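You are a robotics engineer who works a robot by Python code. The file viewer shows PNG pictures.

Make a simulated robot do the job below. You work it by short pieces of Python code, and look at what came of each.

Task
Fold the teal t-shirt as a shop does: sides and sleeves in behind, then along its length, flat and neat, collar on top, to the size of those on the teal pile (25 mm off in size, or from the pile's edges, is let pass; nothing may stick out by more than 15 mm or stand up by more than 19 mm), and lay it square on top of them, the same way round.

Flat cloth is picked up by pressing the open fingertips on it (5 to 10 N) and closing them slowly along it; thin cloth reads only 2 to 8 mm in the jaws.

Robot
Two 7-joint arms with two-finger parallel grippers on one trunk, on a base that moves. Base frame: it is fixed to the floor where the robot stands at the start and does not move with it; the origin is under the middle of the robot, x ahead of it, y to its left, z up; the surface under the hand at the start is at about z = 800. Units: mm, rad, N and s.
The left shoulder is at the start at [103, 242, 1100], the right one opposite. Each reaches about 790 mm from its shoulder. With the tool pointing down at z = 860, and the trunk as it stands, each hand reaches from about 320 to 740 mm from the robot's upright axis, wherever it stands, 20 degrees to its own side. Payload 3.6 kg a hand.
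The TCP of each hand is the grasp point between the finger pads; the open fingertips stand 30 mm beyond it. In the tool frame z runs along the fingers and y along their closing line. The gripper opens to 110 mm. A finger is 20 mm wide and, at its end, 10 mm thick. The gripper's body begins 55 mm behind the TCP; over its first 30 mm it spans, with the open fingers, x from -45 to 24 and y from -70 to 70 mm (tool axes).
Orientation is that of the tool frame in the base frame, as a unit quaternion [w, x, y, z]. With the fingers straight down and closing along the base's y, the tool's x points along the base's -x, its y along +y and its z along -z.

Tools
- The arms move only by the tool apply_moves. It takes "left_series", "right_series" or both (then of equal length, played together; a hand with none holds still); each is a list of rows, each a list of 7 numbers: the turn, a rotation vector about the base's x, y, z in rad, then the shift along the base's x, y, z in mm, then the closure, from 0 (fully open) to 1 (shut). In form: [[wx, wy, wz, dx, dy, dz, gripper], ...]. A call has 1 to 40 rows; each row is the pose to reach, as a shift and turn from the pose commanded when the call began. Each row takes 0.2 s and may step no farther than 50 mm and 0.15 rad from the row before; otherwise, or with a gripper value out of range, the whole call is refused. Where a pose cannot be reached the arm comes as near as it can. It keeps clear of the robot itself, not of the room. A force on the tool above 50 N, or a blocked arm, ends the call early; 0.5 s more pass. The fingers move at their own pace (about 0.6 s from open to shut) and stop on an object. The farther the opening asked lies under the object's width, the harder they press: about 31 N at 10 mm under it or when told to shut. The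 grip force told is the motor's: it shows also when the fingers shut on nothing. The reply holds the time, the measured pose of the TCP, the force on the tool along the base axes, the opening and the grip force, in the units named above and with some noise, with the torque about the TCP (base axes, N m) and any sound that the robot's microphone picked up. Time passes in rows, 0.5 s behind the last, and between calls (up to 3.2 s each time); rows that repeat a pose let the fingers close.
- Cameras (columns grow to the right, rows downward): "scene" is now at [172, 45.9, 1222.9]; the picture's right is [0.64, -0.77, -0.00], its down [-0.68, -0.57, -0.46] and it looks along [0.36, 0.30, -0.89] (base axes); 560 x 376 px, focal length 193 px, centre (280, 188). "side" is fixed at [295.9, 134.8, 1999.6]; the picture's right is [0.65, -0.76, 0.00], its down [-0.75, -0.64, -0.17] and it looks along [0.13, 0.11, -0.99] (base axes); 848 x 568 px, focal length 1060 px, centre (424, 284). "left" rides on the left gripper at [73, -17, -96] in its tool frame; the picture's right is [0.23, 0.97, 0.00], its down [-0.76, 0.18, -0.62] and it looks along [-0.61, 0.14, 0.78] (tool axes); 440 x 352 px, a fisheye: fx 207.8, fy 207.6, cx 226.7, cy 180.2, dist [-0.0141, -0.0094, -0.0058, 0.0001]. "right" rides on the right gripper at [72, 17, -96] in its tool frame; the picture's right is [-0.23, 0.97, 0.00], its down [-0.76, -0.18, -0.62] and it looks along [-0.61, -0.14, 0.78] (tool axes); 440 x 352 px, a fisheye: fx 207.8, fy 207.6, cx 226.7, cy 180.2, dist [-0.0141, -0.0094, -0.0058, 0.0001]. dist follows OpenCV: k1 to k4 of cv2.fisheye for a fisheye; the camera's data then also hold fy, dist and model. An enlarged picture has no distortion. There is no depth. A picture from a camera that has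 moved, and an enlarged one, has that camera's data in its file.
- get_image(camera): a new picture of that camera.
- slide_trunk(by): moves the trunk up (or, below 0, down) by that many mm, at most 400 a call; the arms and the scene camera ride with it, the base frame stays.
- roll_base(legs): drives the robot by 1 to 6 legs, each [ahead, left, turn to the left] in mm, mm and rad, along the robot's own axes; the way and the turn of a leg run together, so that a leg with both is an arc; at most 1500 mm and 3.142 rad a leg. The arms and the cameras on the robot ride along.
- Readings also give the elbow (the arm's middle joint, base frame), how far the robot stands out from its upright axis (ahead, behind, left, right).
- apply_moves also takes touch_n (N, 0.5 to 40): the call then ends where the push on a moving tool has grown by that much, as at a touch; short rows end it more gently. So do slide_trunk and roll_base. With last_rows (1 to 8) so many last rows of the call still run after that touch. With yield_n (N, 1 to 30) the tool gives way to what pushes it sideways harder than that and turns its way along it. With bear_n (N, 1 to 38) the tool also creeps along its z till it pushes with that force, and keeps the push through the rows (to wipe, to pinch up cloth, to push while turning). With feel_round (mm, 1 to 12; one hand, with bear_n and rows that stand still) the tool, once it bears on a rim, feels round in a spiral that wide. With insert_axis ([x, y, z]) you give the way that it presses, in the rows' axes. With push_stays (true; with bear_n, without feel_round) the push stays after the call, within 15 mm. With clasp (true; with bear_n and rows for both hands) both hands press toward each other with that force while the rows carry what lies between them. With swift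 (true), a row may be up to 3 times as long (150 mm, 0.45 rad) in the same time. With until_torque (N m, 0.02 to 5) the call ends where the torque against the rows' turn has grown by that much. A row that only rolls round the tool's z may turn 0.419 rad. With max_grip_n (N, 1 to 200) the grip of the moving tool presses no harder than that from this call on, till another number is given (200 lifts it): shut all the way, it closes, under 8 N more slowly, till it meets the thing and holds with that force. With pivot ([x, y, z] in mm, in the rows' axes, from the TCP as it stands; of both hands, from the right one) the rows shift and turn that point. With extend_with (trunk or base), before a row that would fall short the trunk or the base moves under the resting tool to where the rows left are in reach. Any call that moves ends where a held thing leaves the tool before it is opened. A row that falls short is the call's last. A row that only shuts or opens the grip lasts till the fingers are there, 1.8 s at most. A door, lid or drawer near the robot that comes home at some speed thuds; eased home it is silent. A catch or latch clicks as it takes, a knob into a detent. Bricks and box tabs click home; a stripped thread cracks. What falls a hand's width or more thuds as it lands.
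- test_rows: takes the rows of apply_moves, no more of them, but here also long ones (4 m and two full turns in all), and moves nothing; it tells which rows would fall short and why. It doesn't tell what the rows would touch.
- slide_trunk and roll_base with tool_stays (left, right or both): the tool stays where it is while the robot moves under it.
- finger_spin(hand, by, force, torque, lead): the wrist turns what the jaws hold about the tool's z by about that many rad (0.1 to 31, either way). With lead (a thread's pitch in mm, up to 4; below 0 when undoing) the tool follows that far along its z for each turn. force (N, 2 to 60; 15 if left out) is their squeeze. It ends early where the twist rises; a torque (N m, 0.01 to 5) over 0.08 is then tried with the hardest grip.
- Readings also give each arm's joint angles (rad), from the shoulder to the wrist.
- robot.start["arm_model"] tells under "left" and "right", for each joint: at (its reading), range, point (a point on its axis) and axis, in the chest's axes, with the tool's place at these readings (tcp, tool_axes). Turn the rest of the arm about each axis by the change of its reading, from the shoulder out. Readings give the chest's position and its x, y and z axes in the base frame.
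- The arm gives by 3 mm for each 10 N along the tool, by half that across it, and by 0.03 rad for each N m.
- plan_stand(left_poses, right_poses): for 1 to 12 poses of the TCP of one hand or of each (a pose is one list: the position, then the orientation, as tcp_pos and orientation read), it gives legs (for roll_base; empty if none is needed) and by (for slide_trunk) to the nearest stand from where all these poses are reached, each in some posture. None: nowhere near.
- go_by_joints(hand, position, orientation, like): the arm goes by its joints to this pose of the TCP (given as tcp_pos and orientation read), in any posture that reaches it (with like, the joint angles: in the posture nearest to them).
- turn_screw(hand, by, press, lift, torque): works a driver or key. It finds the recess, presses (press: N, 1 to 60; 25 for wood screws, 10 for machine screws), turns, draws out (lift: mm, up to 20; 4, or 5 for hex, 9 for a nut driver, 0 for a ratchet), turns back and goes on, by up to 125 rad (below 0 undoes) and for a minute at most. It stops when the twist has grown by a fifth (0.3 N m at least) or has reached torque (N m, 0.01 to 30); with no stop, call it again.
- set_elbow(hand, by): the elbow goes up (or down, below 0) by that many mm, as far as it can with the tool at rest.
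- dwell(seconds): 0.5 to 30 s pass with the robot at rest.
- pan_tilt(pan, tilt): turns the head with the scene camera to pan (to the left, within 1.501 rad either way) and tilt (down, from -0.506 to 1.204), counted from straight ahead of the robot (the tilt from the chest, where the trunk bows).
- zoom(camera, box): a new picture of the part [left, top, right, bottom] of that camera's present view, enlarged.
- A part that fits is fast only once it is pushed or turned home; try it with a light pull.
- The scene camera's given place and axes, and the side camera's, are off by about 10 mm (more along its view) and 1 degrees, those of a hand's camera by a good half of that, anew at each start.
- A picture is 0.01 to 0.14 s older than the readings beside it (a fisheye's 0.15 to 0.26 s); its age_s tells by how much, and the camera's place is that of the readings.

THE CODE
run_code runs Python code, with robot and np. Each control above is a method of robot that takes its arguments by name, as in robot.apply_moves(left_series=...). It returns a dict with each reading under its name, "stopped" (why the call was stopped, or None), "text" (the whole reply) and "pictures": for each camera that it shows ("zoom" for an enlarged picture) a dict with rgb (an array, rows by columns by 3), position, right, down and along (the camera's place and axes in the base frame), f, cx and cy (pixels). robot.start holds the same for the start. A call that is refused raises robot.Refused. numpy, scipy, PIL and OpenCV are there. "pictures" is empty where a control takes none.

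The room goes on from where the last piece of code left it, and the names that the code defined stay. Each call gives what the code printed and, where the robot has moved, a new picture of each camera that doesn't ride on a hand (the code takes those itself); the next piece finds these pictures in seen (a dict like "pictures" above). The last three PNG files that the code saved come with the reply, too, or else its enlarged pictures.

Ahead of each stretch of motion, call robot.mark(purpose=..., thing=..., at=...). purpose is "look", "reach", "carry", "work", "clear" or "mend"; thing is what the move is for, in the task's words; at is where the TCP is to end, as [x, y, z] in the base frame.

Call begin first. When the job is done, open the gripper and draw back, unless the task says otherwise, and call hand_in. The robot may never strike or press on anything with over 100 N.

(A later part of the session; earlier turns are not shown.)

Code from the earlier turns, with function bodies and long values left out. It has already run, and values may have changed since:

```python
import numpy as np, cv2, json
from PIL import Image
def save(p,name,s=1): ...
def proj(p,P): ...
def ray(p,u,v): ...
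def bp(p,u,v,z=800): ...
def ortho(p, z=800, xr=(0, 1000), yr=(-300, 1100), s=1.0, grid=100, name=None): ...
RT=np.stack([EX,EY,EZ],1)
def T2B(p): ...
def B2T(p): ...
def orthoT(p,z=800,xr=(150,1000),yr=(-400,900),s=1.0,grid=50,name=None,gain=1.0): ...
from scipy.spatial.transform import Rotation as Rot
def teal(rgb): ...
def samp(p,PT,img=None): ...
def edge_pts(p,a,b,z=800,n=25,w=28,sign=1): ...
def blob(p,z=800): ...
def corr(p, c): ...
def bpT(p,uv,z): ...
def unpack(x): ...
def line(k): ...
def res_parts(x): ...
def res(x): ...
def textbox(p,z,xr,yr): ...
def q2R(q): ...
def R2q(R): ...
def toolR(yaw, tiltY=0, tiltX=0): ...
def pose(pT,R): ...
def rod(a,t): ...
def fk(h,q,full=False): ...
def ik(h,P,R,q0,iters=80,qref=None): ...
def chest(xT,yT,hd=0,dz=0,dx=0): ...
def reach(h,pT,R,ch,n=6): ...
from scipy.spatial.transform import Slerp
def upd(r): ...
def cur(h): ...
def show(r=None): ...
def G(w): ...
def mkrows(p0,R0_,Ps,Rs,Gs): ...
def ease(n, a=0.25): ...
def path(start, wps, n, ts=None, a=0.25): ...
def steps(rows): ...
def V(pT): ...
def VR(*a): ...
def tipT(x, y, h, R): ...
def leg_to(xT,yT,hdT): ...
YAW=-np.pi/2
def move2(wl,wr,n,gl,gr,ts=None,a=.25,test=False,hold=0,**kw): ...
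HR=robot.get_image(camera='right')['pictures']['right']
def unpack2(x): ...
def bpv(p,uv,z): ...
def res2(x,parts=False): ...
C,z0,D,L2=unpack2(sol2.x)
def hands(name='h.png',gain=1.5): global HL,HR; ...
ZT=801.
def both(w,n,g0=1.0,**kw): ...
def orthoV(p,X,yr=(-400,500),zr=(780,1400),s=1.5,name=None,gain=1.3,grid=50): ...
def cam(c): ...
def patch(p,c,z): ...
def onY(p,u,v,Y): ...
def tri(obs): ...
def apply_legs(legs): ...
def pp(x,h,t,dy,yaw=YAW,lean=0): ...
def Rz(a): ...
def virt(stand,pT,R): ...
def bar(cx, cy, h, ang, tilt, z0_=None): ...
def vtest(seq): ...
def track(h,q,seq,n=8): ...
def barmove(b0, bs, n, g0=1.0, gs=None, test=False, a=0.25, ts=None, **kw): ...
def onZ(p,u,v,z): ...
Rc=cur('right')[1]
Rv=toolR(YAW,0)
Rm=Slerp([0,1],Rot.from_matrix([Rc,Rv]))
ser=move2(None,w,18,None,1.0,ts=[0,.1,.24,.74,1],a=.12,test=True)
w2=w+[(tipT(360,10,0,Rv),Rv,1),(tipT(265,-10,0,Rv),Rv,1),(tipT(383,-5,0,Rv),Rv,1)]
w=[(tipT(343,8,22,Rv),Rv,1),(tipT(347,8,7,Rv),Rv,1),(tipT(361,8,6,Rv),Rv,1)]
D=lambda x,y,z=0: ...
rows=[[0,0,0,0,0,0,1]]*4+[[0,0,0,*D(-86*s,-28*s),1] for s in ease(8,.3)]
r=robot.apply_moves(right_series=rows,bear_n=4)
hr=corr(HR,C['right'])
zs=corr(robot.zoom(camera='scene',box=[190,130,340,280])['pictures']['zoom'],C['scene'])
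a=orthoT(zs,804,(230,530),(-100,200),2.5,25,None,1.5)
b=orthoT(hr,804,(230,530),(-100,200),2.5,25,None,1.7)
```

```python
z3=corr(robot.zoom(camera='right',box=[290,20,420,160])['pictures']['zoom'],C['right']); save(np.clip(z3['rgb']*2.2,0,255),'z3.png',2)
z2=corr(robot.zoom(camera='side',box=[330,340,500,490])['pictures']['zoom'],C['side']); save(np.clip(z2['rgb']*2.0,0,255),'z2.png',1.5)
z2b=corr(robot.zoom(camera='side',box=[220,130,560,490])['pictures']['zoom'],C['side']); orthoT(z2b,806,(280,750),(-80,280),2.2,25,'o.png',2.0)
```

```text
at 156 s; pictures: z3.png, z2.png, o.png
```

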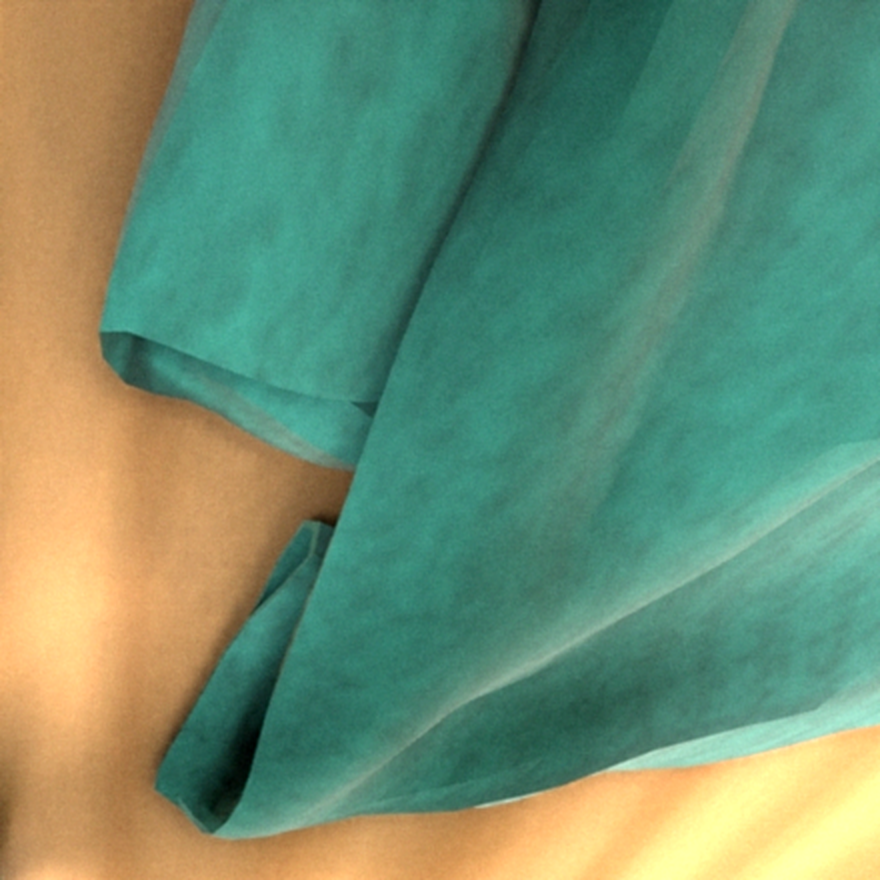

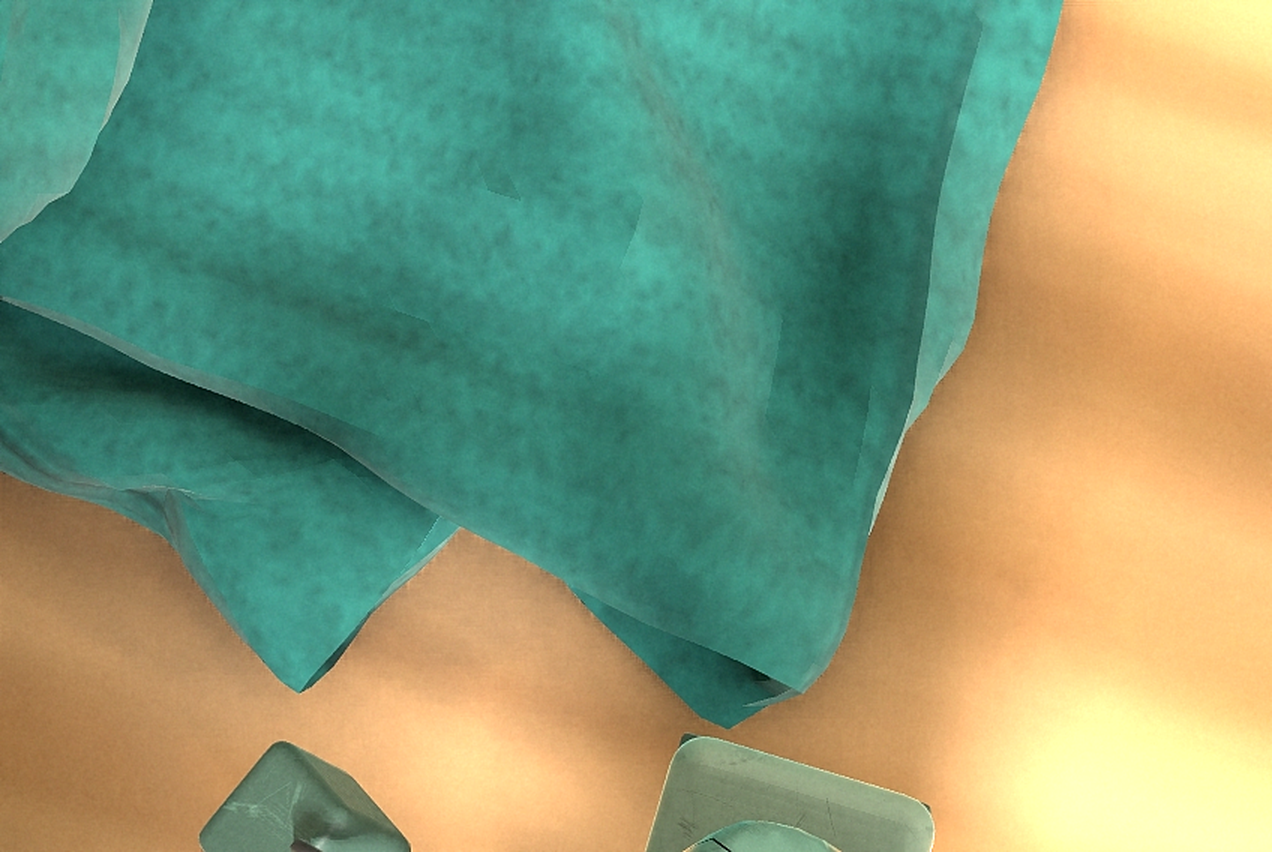

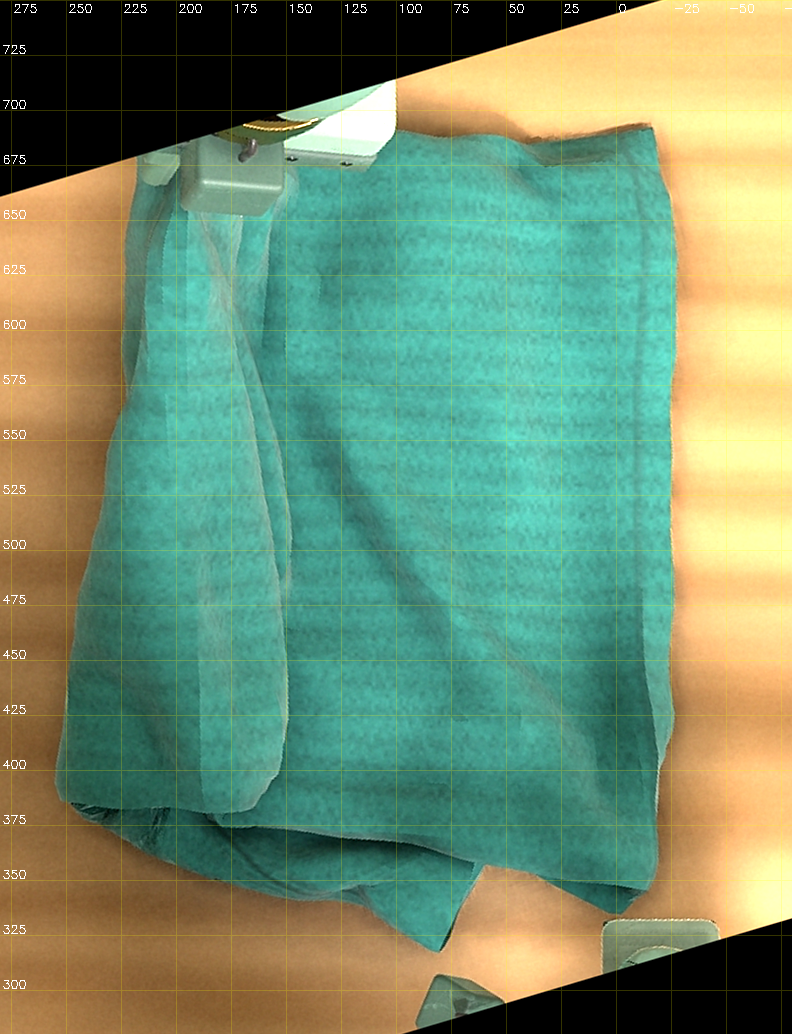

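```python
robot.mark(purpose="mend",thing="teal t-shirt, hem at the near fold line",at=[float(v) for v in T2B([386,-7,ZT+31])])
w=[(tipT(285,-22,25,Rv),Rv,G(15)),(tipT(345,-14,52,Rv),Rv,G(45)),(tipT(384,-8,40,Rv),Rv,G(50)),(tipT(386,-7,9,Rv),Rv,G(50))]
r=move2(None,w,9,None,1.0)
hands()
hr=corr(HR,C['right']); orthoT(hr,806,(280,500),(-80,120),3,25,'o.png',1.9)
```

```text
right max step (np.float64(26.6), np.float64(0.006))
stopped: None
left T [636.  169.5 969.3] z-axis [-0.    0.35 -0.94] y-axis [ 0.   -0.94 -0.35] F(T) [-0.4  0.1 -0.2] w 6.2 gf 19.1 q [2.24, 0.66, -2.12, 1.46, -2.02, 2.09, 0.52]
right T [384.5  -6.9 838.2] z-axis [-0.01 -0.   -1.  ] y-axis [ 1.    0.   -0.01] F(T) [ 0.  -0.2  0.2] w 48.0 gf 0.1 q [1.79, 0.1, -1.79, 1.72, -2.1, 1.63, -0.98]
base [-74.1, 171.4, -0.148] chest [8.5, 160.2, 1106.0] t 158.9
at 159 s; pictures: scene, side, h.png, o.png
```

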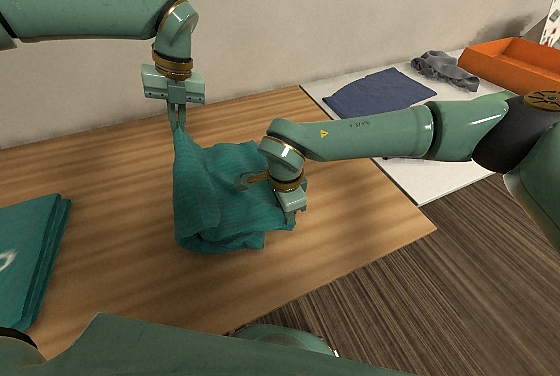

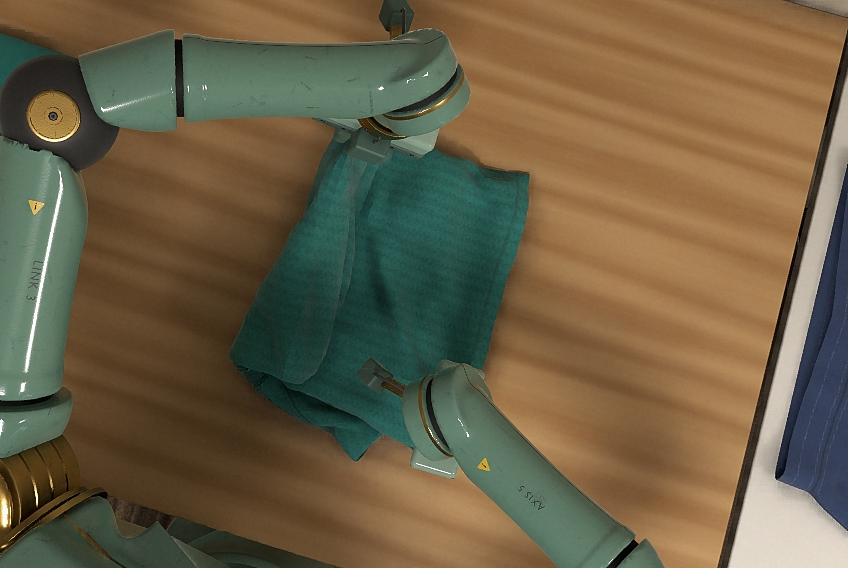

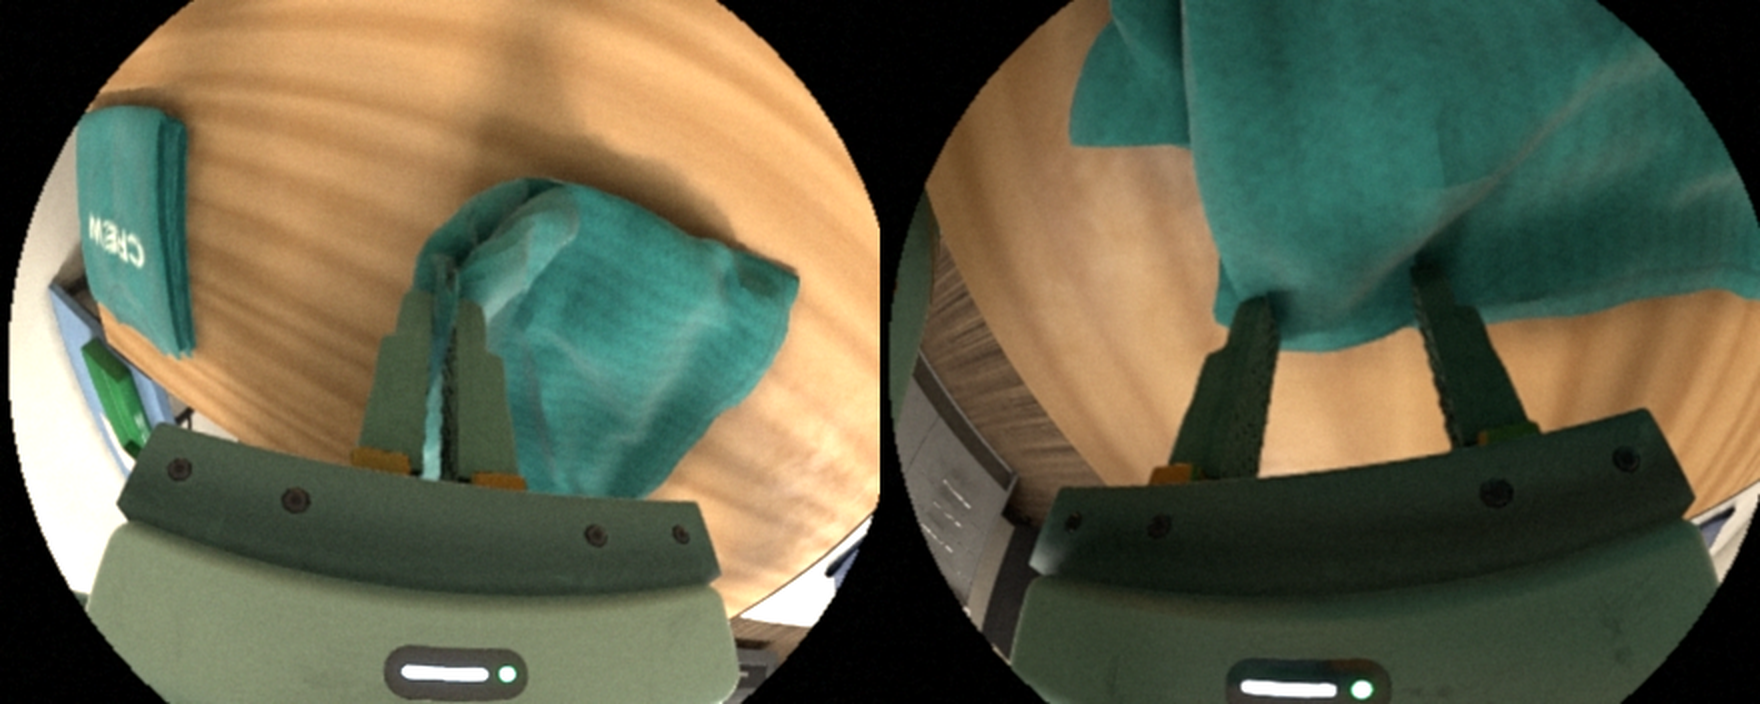

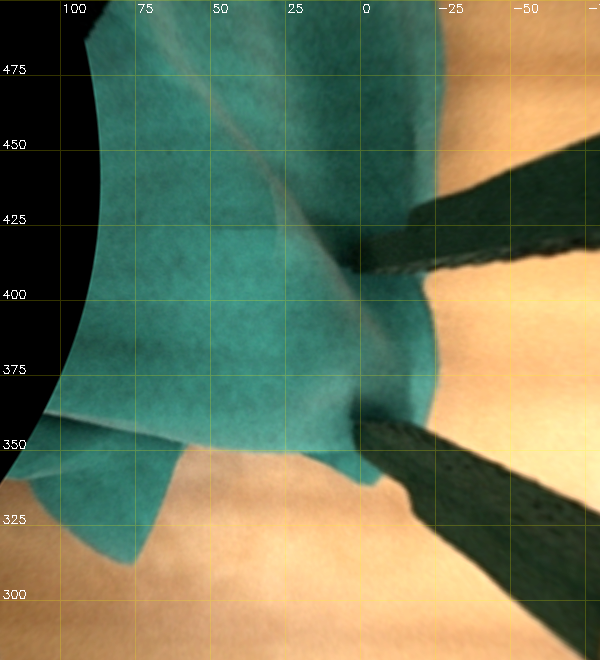

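```python
w=[(tipT(388,-7,17,Rv),Rv,G(46)),(tipT(394,-7,14,Rv),Rv,G(44)),(tipT(394,-7,5,Rv),Rv,G(44))]
r=move2(None,w,4,None,G(50))
rows=[[0,0,0,0,0,0,G(x)] for x in (44,44,44,38,32,25,18,10,0,0)]
r=robot.apply_moves(right_series=rows,bear_n=8); show(r)
hands()
```

```text
right max step (np.float64(7.2), np.float64(0.005))
stopped: None
left T [635.9 169.5 969.3] z-axis [-0.    0.35 -0.94] y-axis [ 0.   -0.94 -0.35] F(T) [-0.3  0.1 -0.3] w 6.2 gf 18.9 q [2.24, 0.66, -2.12, 1.46, -2.02, 2.09, 0.52]
right T [394.3  -6.9 836.5] z-axis [-0.01 -0.   -1.  ] y-axis [ 1.    0.   -0.01] F(T) [ 0.3 -0.3  0.8] w 44.1 gf 0.0 q [1.79, 0.09, -1.79, 1.68, -2.09, 1.62, -1.01]
base [-74.1, 171.4, -0.148] chest [8.5, 160.2, 1106.0] t 161.6
stopped: None
left T [635.5 169.6 969.7] z-axis [-0.    0.35 -0.94] y-axis [ 0.   -0.94 -0.35] F(T) [-0.3  0.3 -0.5] w 6.2 gf 18.9 q [2.24, 0.66, -2.12, 1.46, -2.02, 2.09, 0.52]
right T [394.3  -6.9 834. ] z-axis [-0.   -0.01 -1.  ] y-axis [ 1. -0. -0.] F(T) [-1.5 -1.1  8.8] w 4.7 gf 30.9 q [1.78, 0.09, -1.8, 1.68, -2.1, 1.61, -1.0]
base [-74.2, 171.3, -0.148] chest [8.0, 160.1, 1106.0] t 165.4
at 165 s; pictures: scene, side, h.png
```

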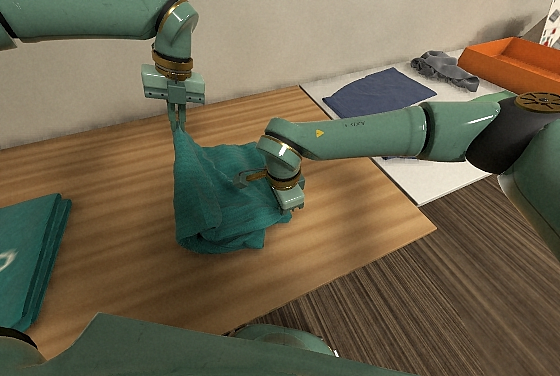

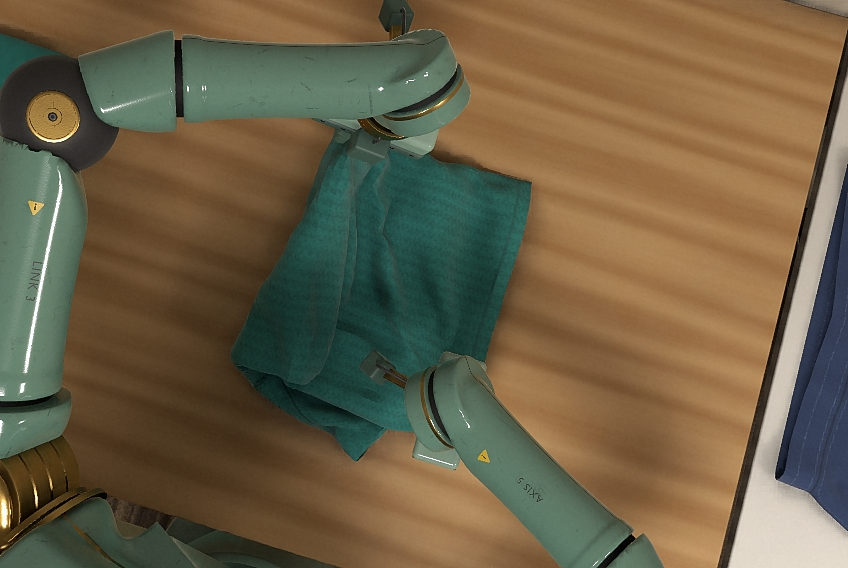

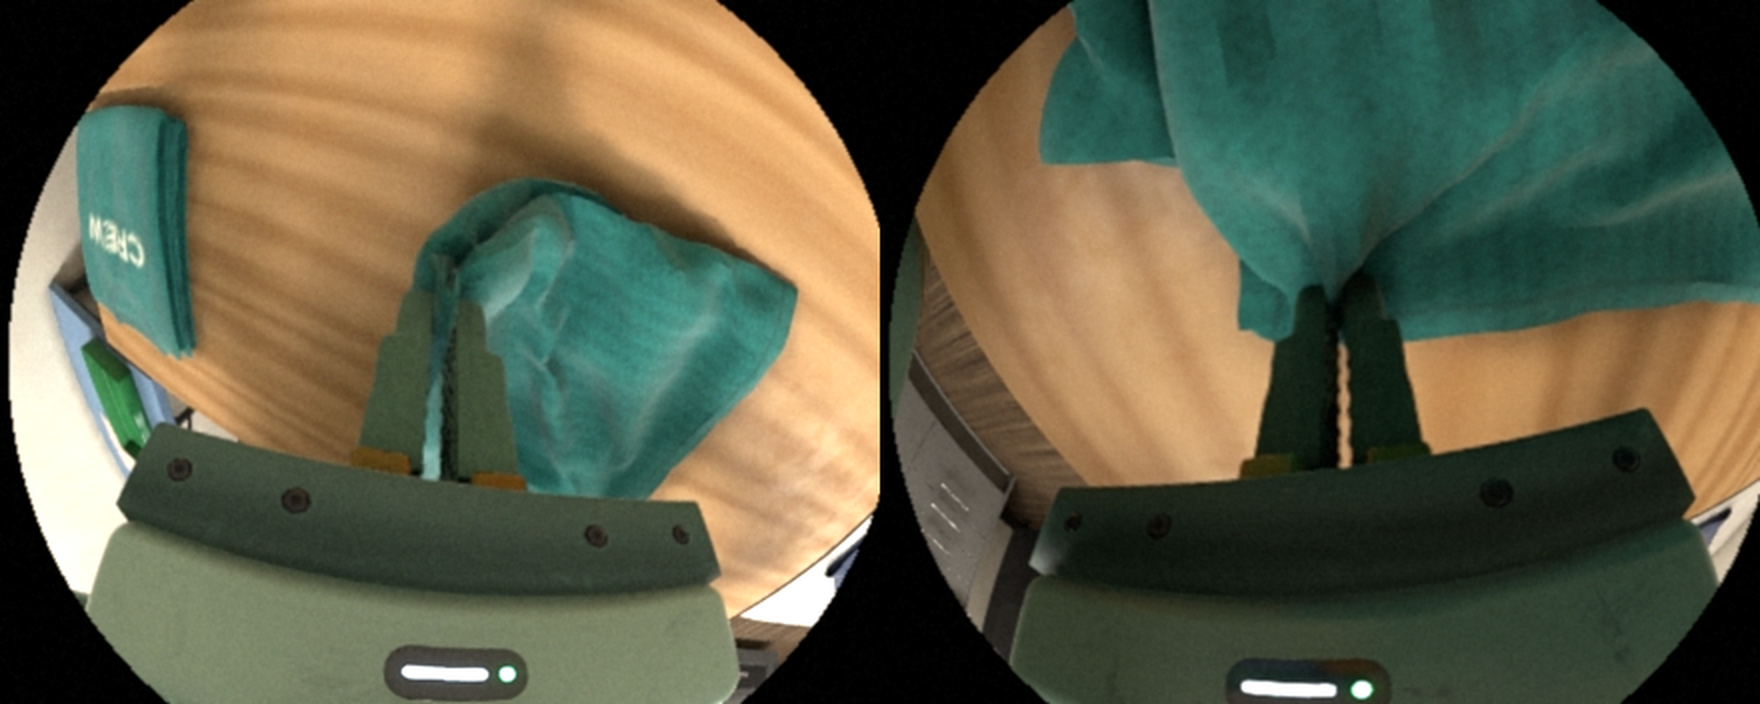

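```python
robot.mark(purpose="mend",thing="teal t-shirt, lay the collar end out face up",at=[float(v) for v in T2B([415,170,ZT+610])])
def RL(t): return bar(0,0,0,0,t)[0][1]
def WL(x,y,h,t,g=1): return (tipT(x,y,h,RL(t)),RL(t),g)
def WR(x,y,h,ty,tx=0,g=1): R=toolR(YAW,ty,tx); return (tipT(x,y,h,R),R,g)
wl=[WL(636,190,165,.3),WL(636,225,270,.15),WL(636,265,365,0)]
wr=[WR(398,-15,150,-.1),WR(408,50,400,-.45),WR(418,170,605,-.8)]
for a_,b_ in zip(wl,wr): print(np.linalg.norm((a_[0]+30*(RT.T@a_[1])[:,2])-(b_[0]+30*(RT.T@b_[1])[:,2])))
ser=move2(wl,wr,20,1,1,ts=[0,.25,.63,1],test=True)
wl2=wl+[WL(636,225,320,0),WL(636,90,170,0),WL(636,-25,50,0)]
wr2=wr+[WR(418,90,535,-.7),WR(418,-110,325,-.45),WR(418,-250,170,-.3)]
_=move2(wl2,wr2,38,1,1,ts=[0,.13,.33,.53,.6,.82,1],test=True)
```

```text
314.47416428062894
315.45047154822896
337.85943822838516
left max step (np.float64(20.8), np.float64(0.025))
right max step (np.float64(42.9), np.float64(0.058))
right hand would fall short: row 20 (row 20: the arm would meet the robot's body; short by 6.0 mm and 0.017 rad; the last pose is in reach with the trunk moved by 100.0 mm; with extend_with the robot looks for a place from which the rows are in reach)
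left max step (np.float64(35.3), np.float64(0.024))
right max step (np.float64(60.8), np.float64(0.056))
right hand would fall short: row 19, 20 (row 19: the arm would meet the robot's body; short by 6.0 mm and 0.017 rad; another posture of the arm reaches the last pose; with extend_with the robot looks for a place from which the rows are in reach)
at 165 s; pictures: scene, side
```

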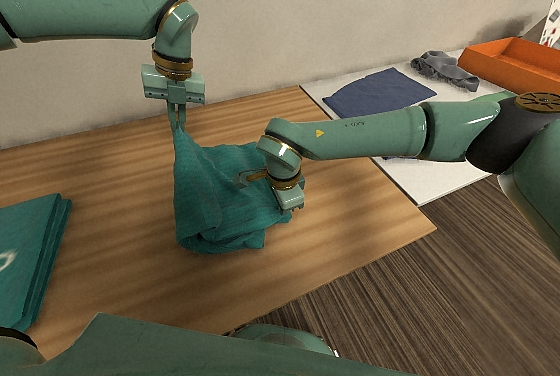

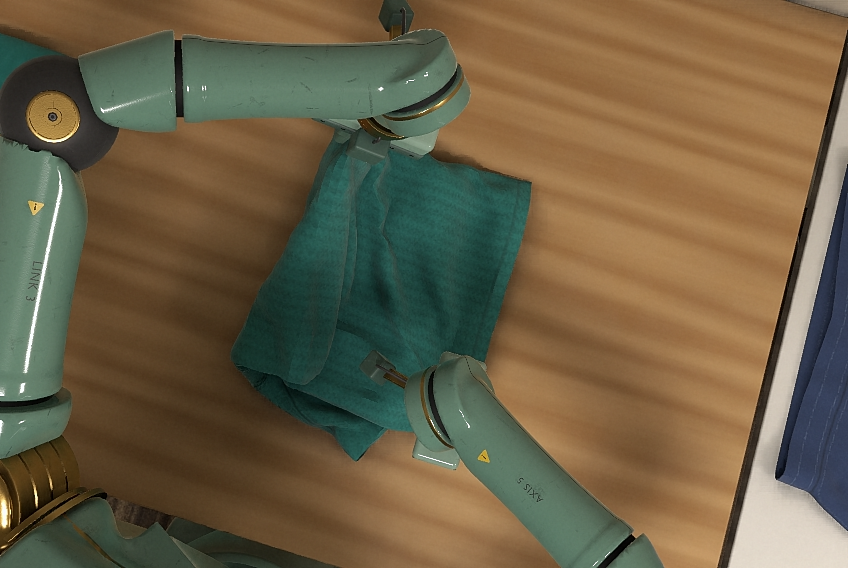

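```python
for top in [WR(425,140,600,-.45),WR(425,140,600,-.3,.25),WR(425,130,595,-.55,.3)]:
    wr=[WR(398,-15,150,-.08),WR(410,40,400,-.25),top]
    ser=move2(wl,wr,20,1,1,ts=[0,.25,.63,1],test=True)
    if 'every row' in robot.test_rows(**ser)['text']:
        print(np.linalg.norm((wl[-1][0]+30*(RT.T@wl[-1][1])[:,2])-(top[0]+30*(RT.T@top[1])[:,2])))
        r=robot.apply_moves(**ser); show(r); break
hands()
```

```text
left max step (np.float64(20.8), np.float64(0.025))
right max step (np.float64(42.8), np.float64(0.033))
right hand would fall short: row 17, 18, 19, 20 (row 17: joint 2 at its end (1 is at the shoulder); short by 31.0 mm and 0.035 rad; the last pose is in reach with the trunk moved by 200.0 mm; with extend_with the robot looks for a place from which the rows are in reach)
left max step (np.float64(20.8), np.float64(0.025))
right max step (np.float64(42.8), np.float64(0.042))
right hand would fall short: row 16, 17, 18, 19, 20 (row 16: joint 2 at its end (1 is at the shoulder); short by 4.0 mm and 0.0 rad; the last pose is in reach with the trunk moved by 200.0 mm; with extend_with the robot looks for a place from which the rows are in reach)
left max step (np.float64(20.8), np.float64(0.025))
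right max step (np.float64(42.9), np.float64(0.07))
every row is in reach
340.0676403305672
stopped: None
left T [ 636.9  265.9 1196. ] z-axis [ 0. -0. -1.] y-axis [ 0. -1.  0.] F(T) [-0.5  0.  -0.4] w 6.2 gf 18.9 q [2.77, 0.86, -2.17, 1.29, -2.02, 2.47, -0.08]
right T [ 408.8  122.4 1416.7] z-axis [ 0.53  0.25 -0.81] y-axis [ 0.85 -0.16  0.5 ] F(T) [-0.1  0.  -0.7] w 4.3 gf 30.8 q [2.9, -0.41, -1.34, 0.27, -1.71, 2.2, -1.73]
base [-74.1, 171.3, -0.148] chest [8.6, 160.5, 1105.4] t 169.8
at 170 s; pictures: scene, side, h.png
```

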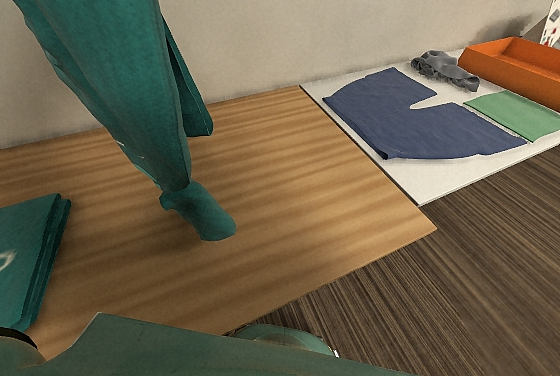

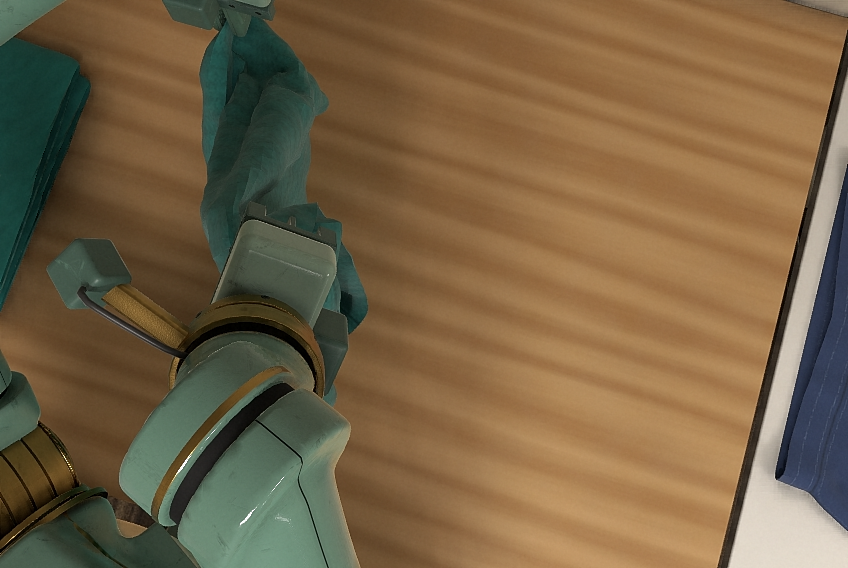

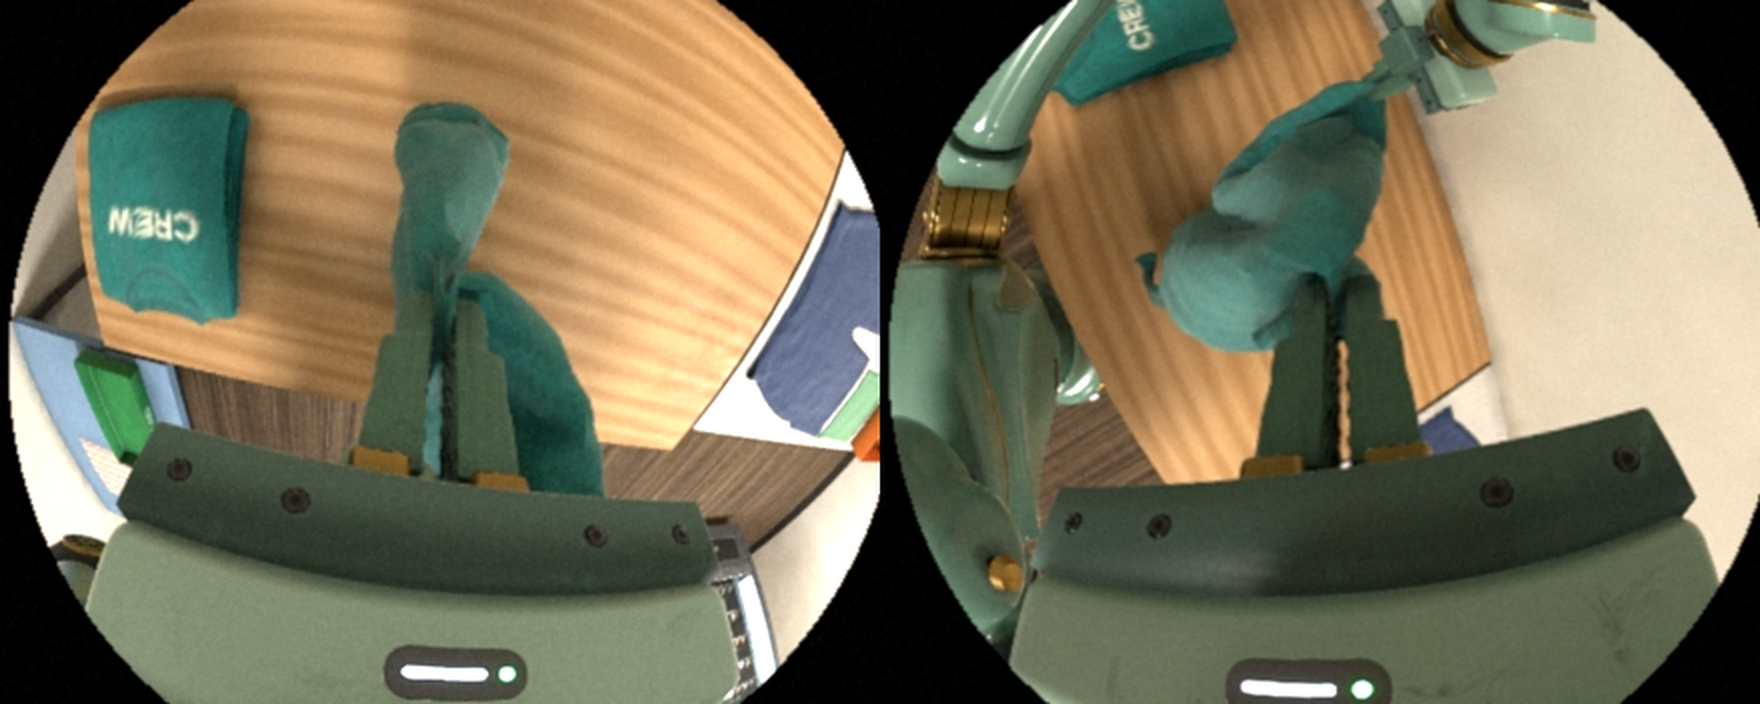

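```python
zs=corr(robot.zoom(camera='scene',box=[60,60,300,270])['pictures']['zoom'],C['scene']); save(np.clip(zs['rgb']*1.7,0,255),'z.png',2)
z3=corr(robot.zoom(camera='right',box=[100,20,290,200])['pictures']['zoom'],C['right']); save(np.clip(z3['rgb']*1.7,0,255),'z3.png',2)
S=cam('scene'); print([onZ(S,u,v,803) for u,v in [(235,230),(203,239),(163,205),(165,193),(197,182)]])
```

```text
[array([390., 125., 803.]), array([397., 201., 803.]), array([534., 283., 803.]), array([573., 275., 803.]), array([577., 188., 803.])]
at 173 s; pictures: z.png, z3.png
```

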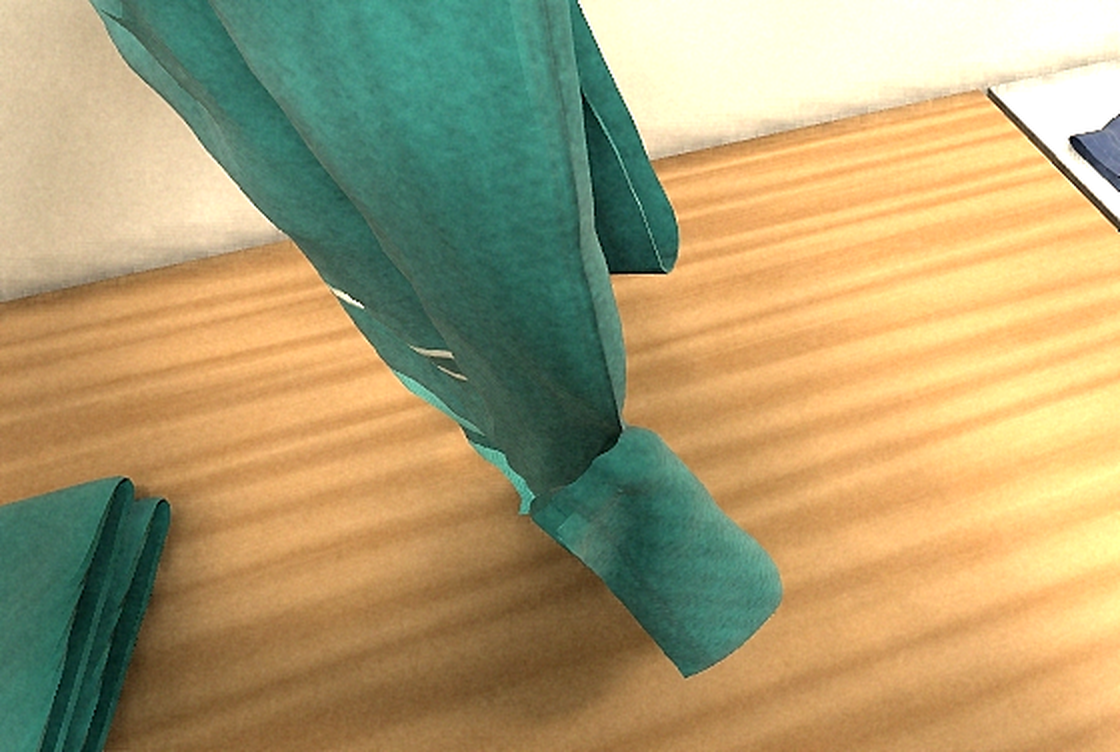

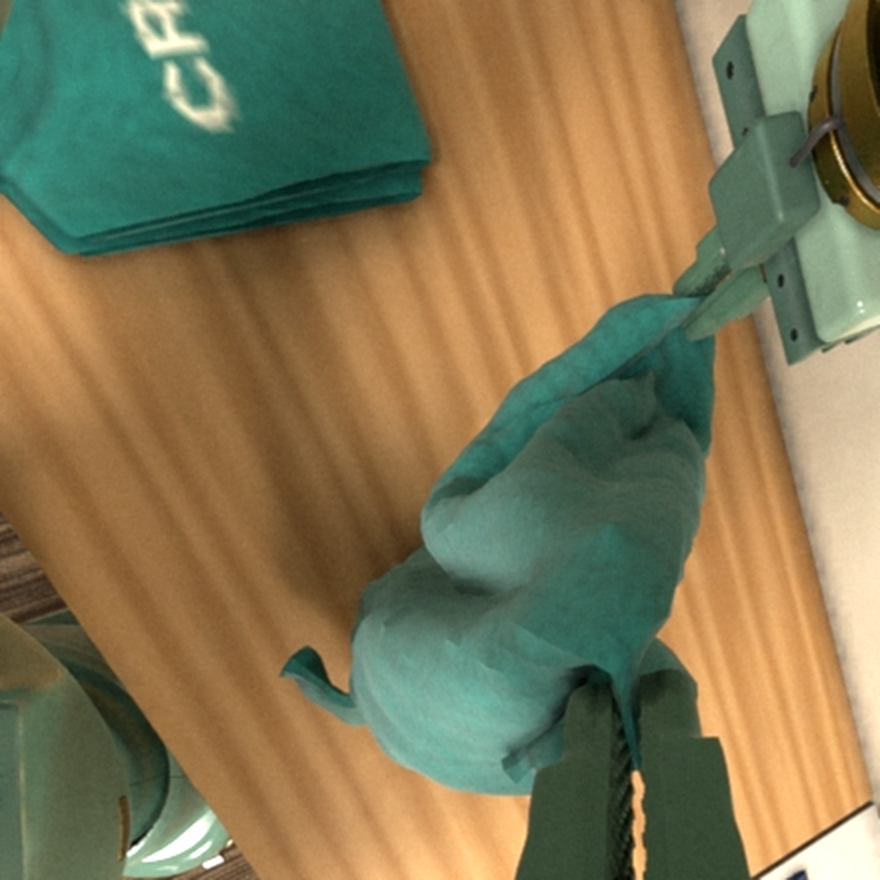

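```python
wl=[WL(636,235,325,0),WL(636,130,215,-.05),WL(636,45,135,-.1)]
wr=[WR(423,75,540,-.55,.25),WR(420,-60,390,-.45,.1),WR(418,-165,285,-.35,0)]
for a_,b_ in zip(wl,wr): print(np.linalg.norm((a_[0]+30*(RT.T@a_[1])[:,2])-(b_[0]+30*(RT.T@b_[1])[:,2])))
ser=move2(wl,wr,16,1,1,ts=[0,.18,.66,1],test=True)
if 'every row' in robot.test_rows(**ser)['text']:
    r=robot.apply_moves(**ser); show(r)
hands()
zs=corr(robot.zoom(camera='scene',box=[100,80,340,290])['pictures']['zoom'],C['scene']); save(np.clip(zs['rgb']*1.5,0,255),'z.png',2)
```

```text
342.33609216674773
336.7209527190133
337.8224385679554
left max step (np.float64(26.0), np.float64(0.011))
right max step (np.float64(32.6), np.float64(0.032))
every row is in reach
stopped: None
left T [635.8  47.3 965.3] z-axis [ 0.   -0.09 -1.  ] y-axis [-0.   -1.    0.09] F(T) [-0.2  0.1  0.1] w 6.2 gf 17.9 q [2.02, 0.61, -1.76, 1.34, -1.9, 1.76, 0.72]
right T [ 408.7 -165.4 1114.4] z-axis [ 0.34 -0.   -0.94] y-axis [ 0.94 -0.    0.34] F(T) [-0.4 -0.2 -0.5] w 4.7 gf 30.9 q [2.27, 0.54, -1.57, 1.71, -1.9, 1.78, -1.46]
base [-74.1, 171.4, -0.148] chest [8.6, 160.2, 1105.8] t 176.3
at 177 s; pictures: scene, side, h.png, z.png
```

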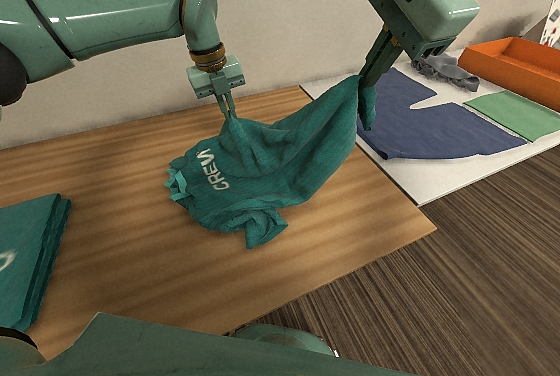

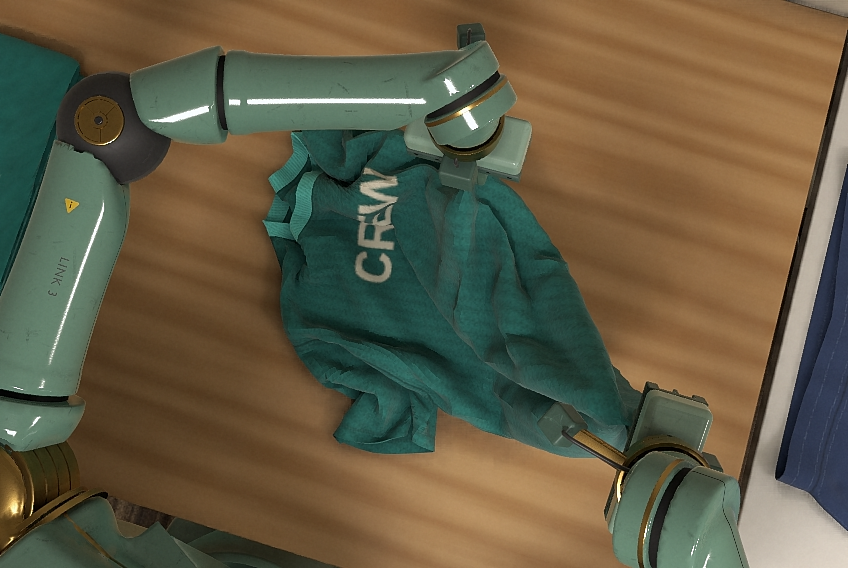

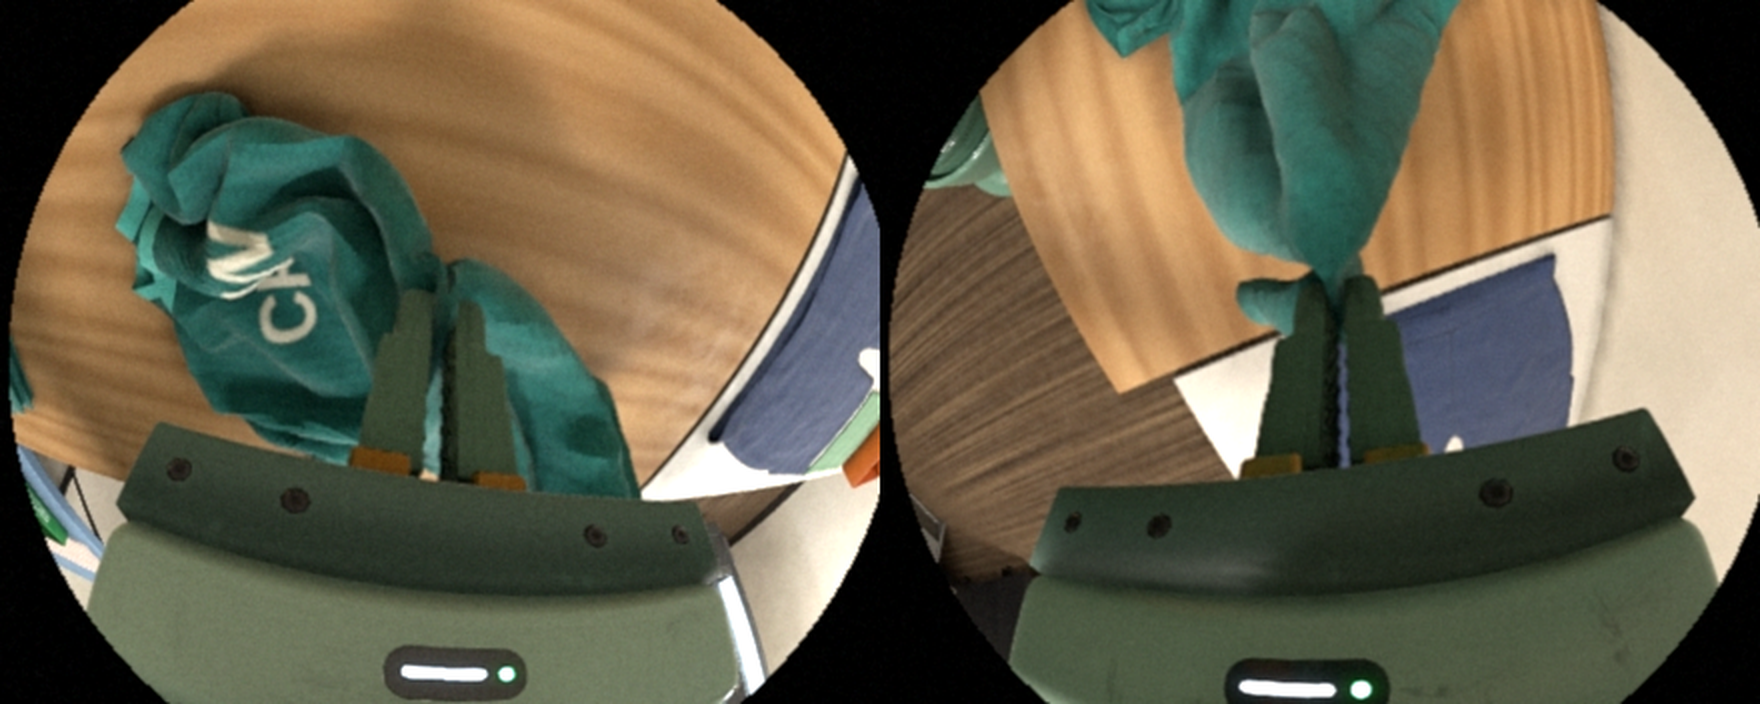

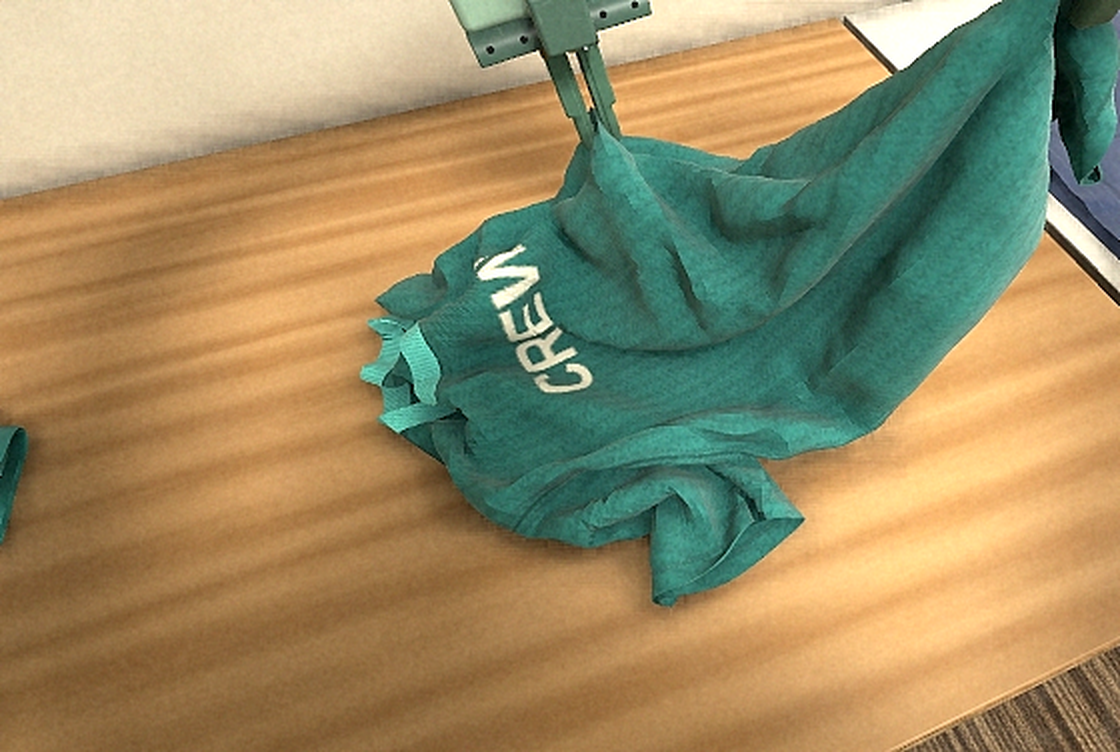

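```python
z2b=corr(robot.zoom(camera='side',box=[230,150,470,470])['pictures']['zoom'],C['side']); a=orthoT(z2b,808,(320,680),(0,320),2.6,25,None,2.0)
zs=corr(robot.zoom(camera='scene',box=[155,150,300,260])['pictures']['zoom'],C['scene']); b=orthoT(zs,808,(320,680),(0,320),2.6,25,None,1.8)
Image.fromarray(np.hstack([a,b])).save('o.png')
zz=robot.zoom(camera='scene',box=[160,160,255,245])['pictures']['zoom']; save(np.clip(zz['rgb']*2.0,0,255),'z.png',2.2)
```

```text
at 177 s; pictures: o.png, z.png
```

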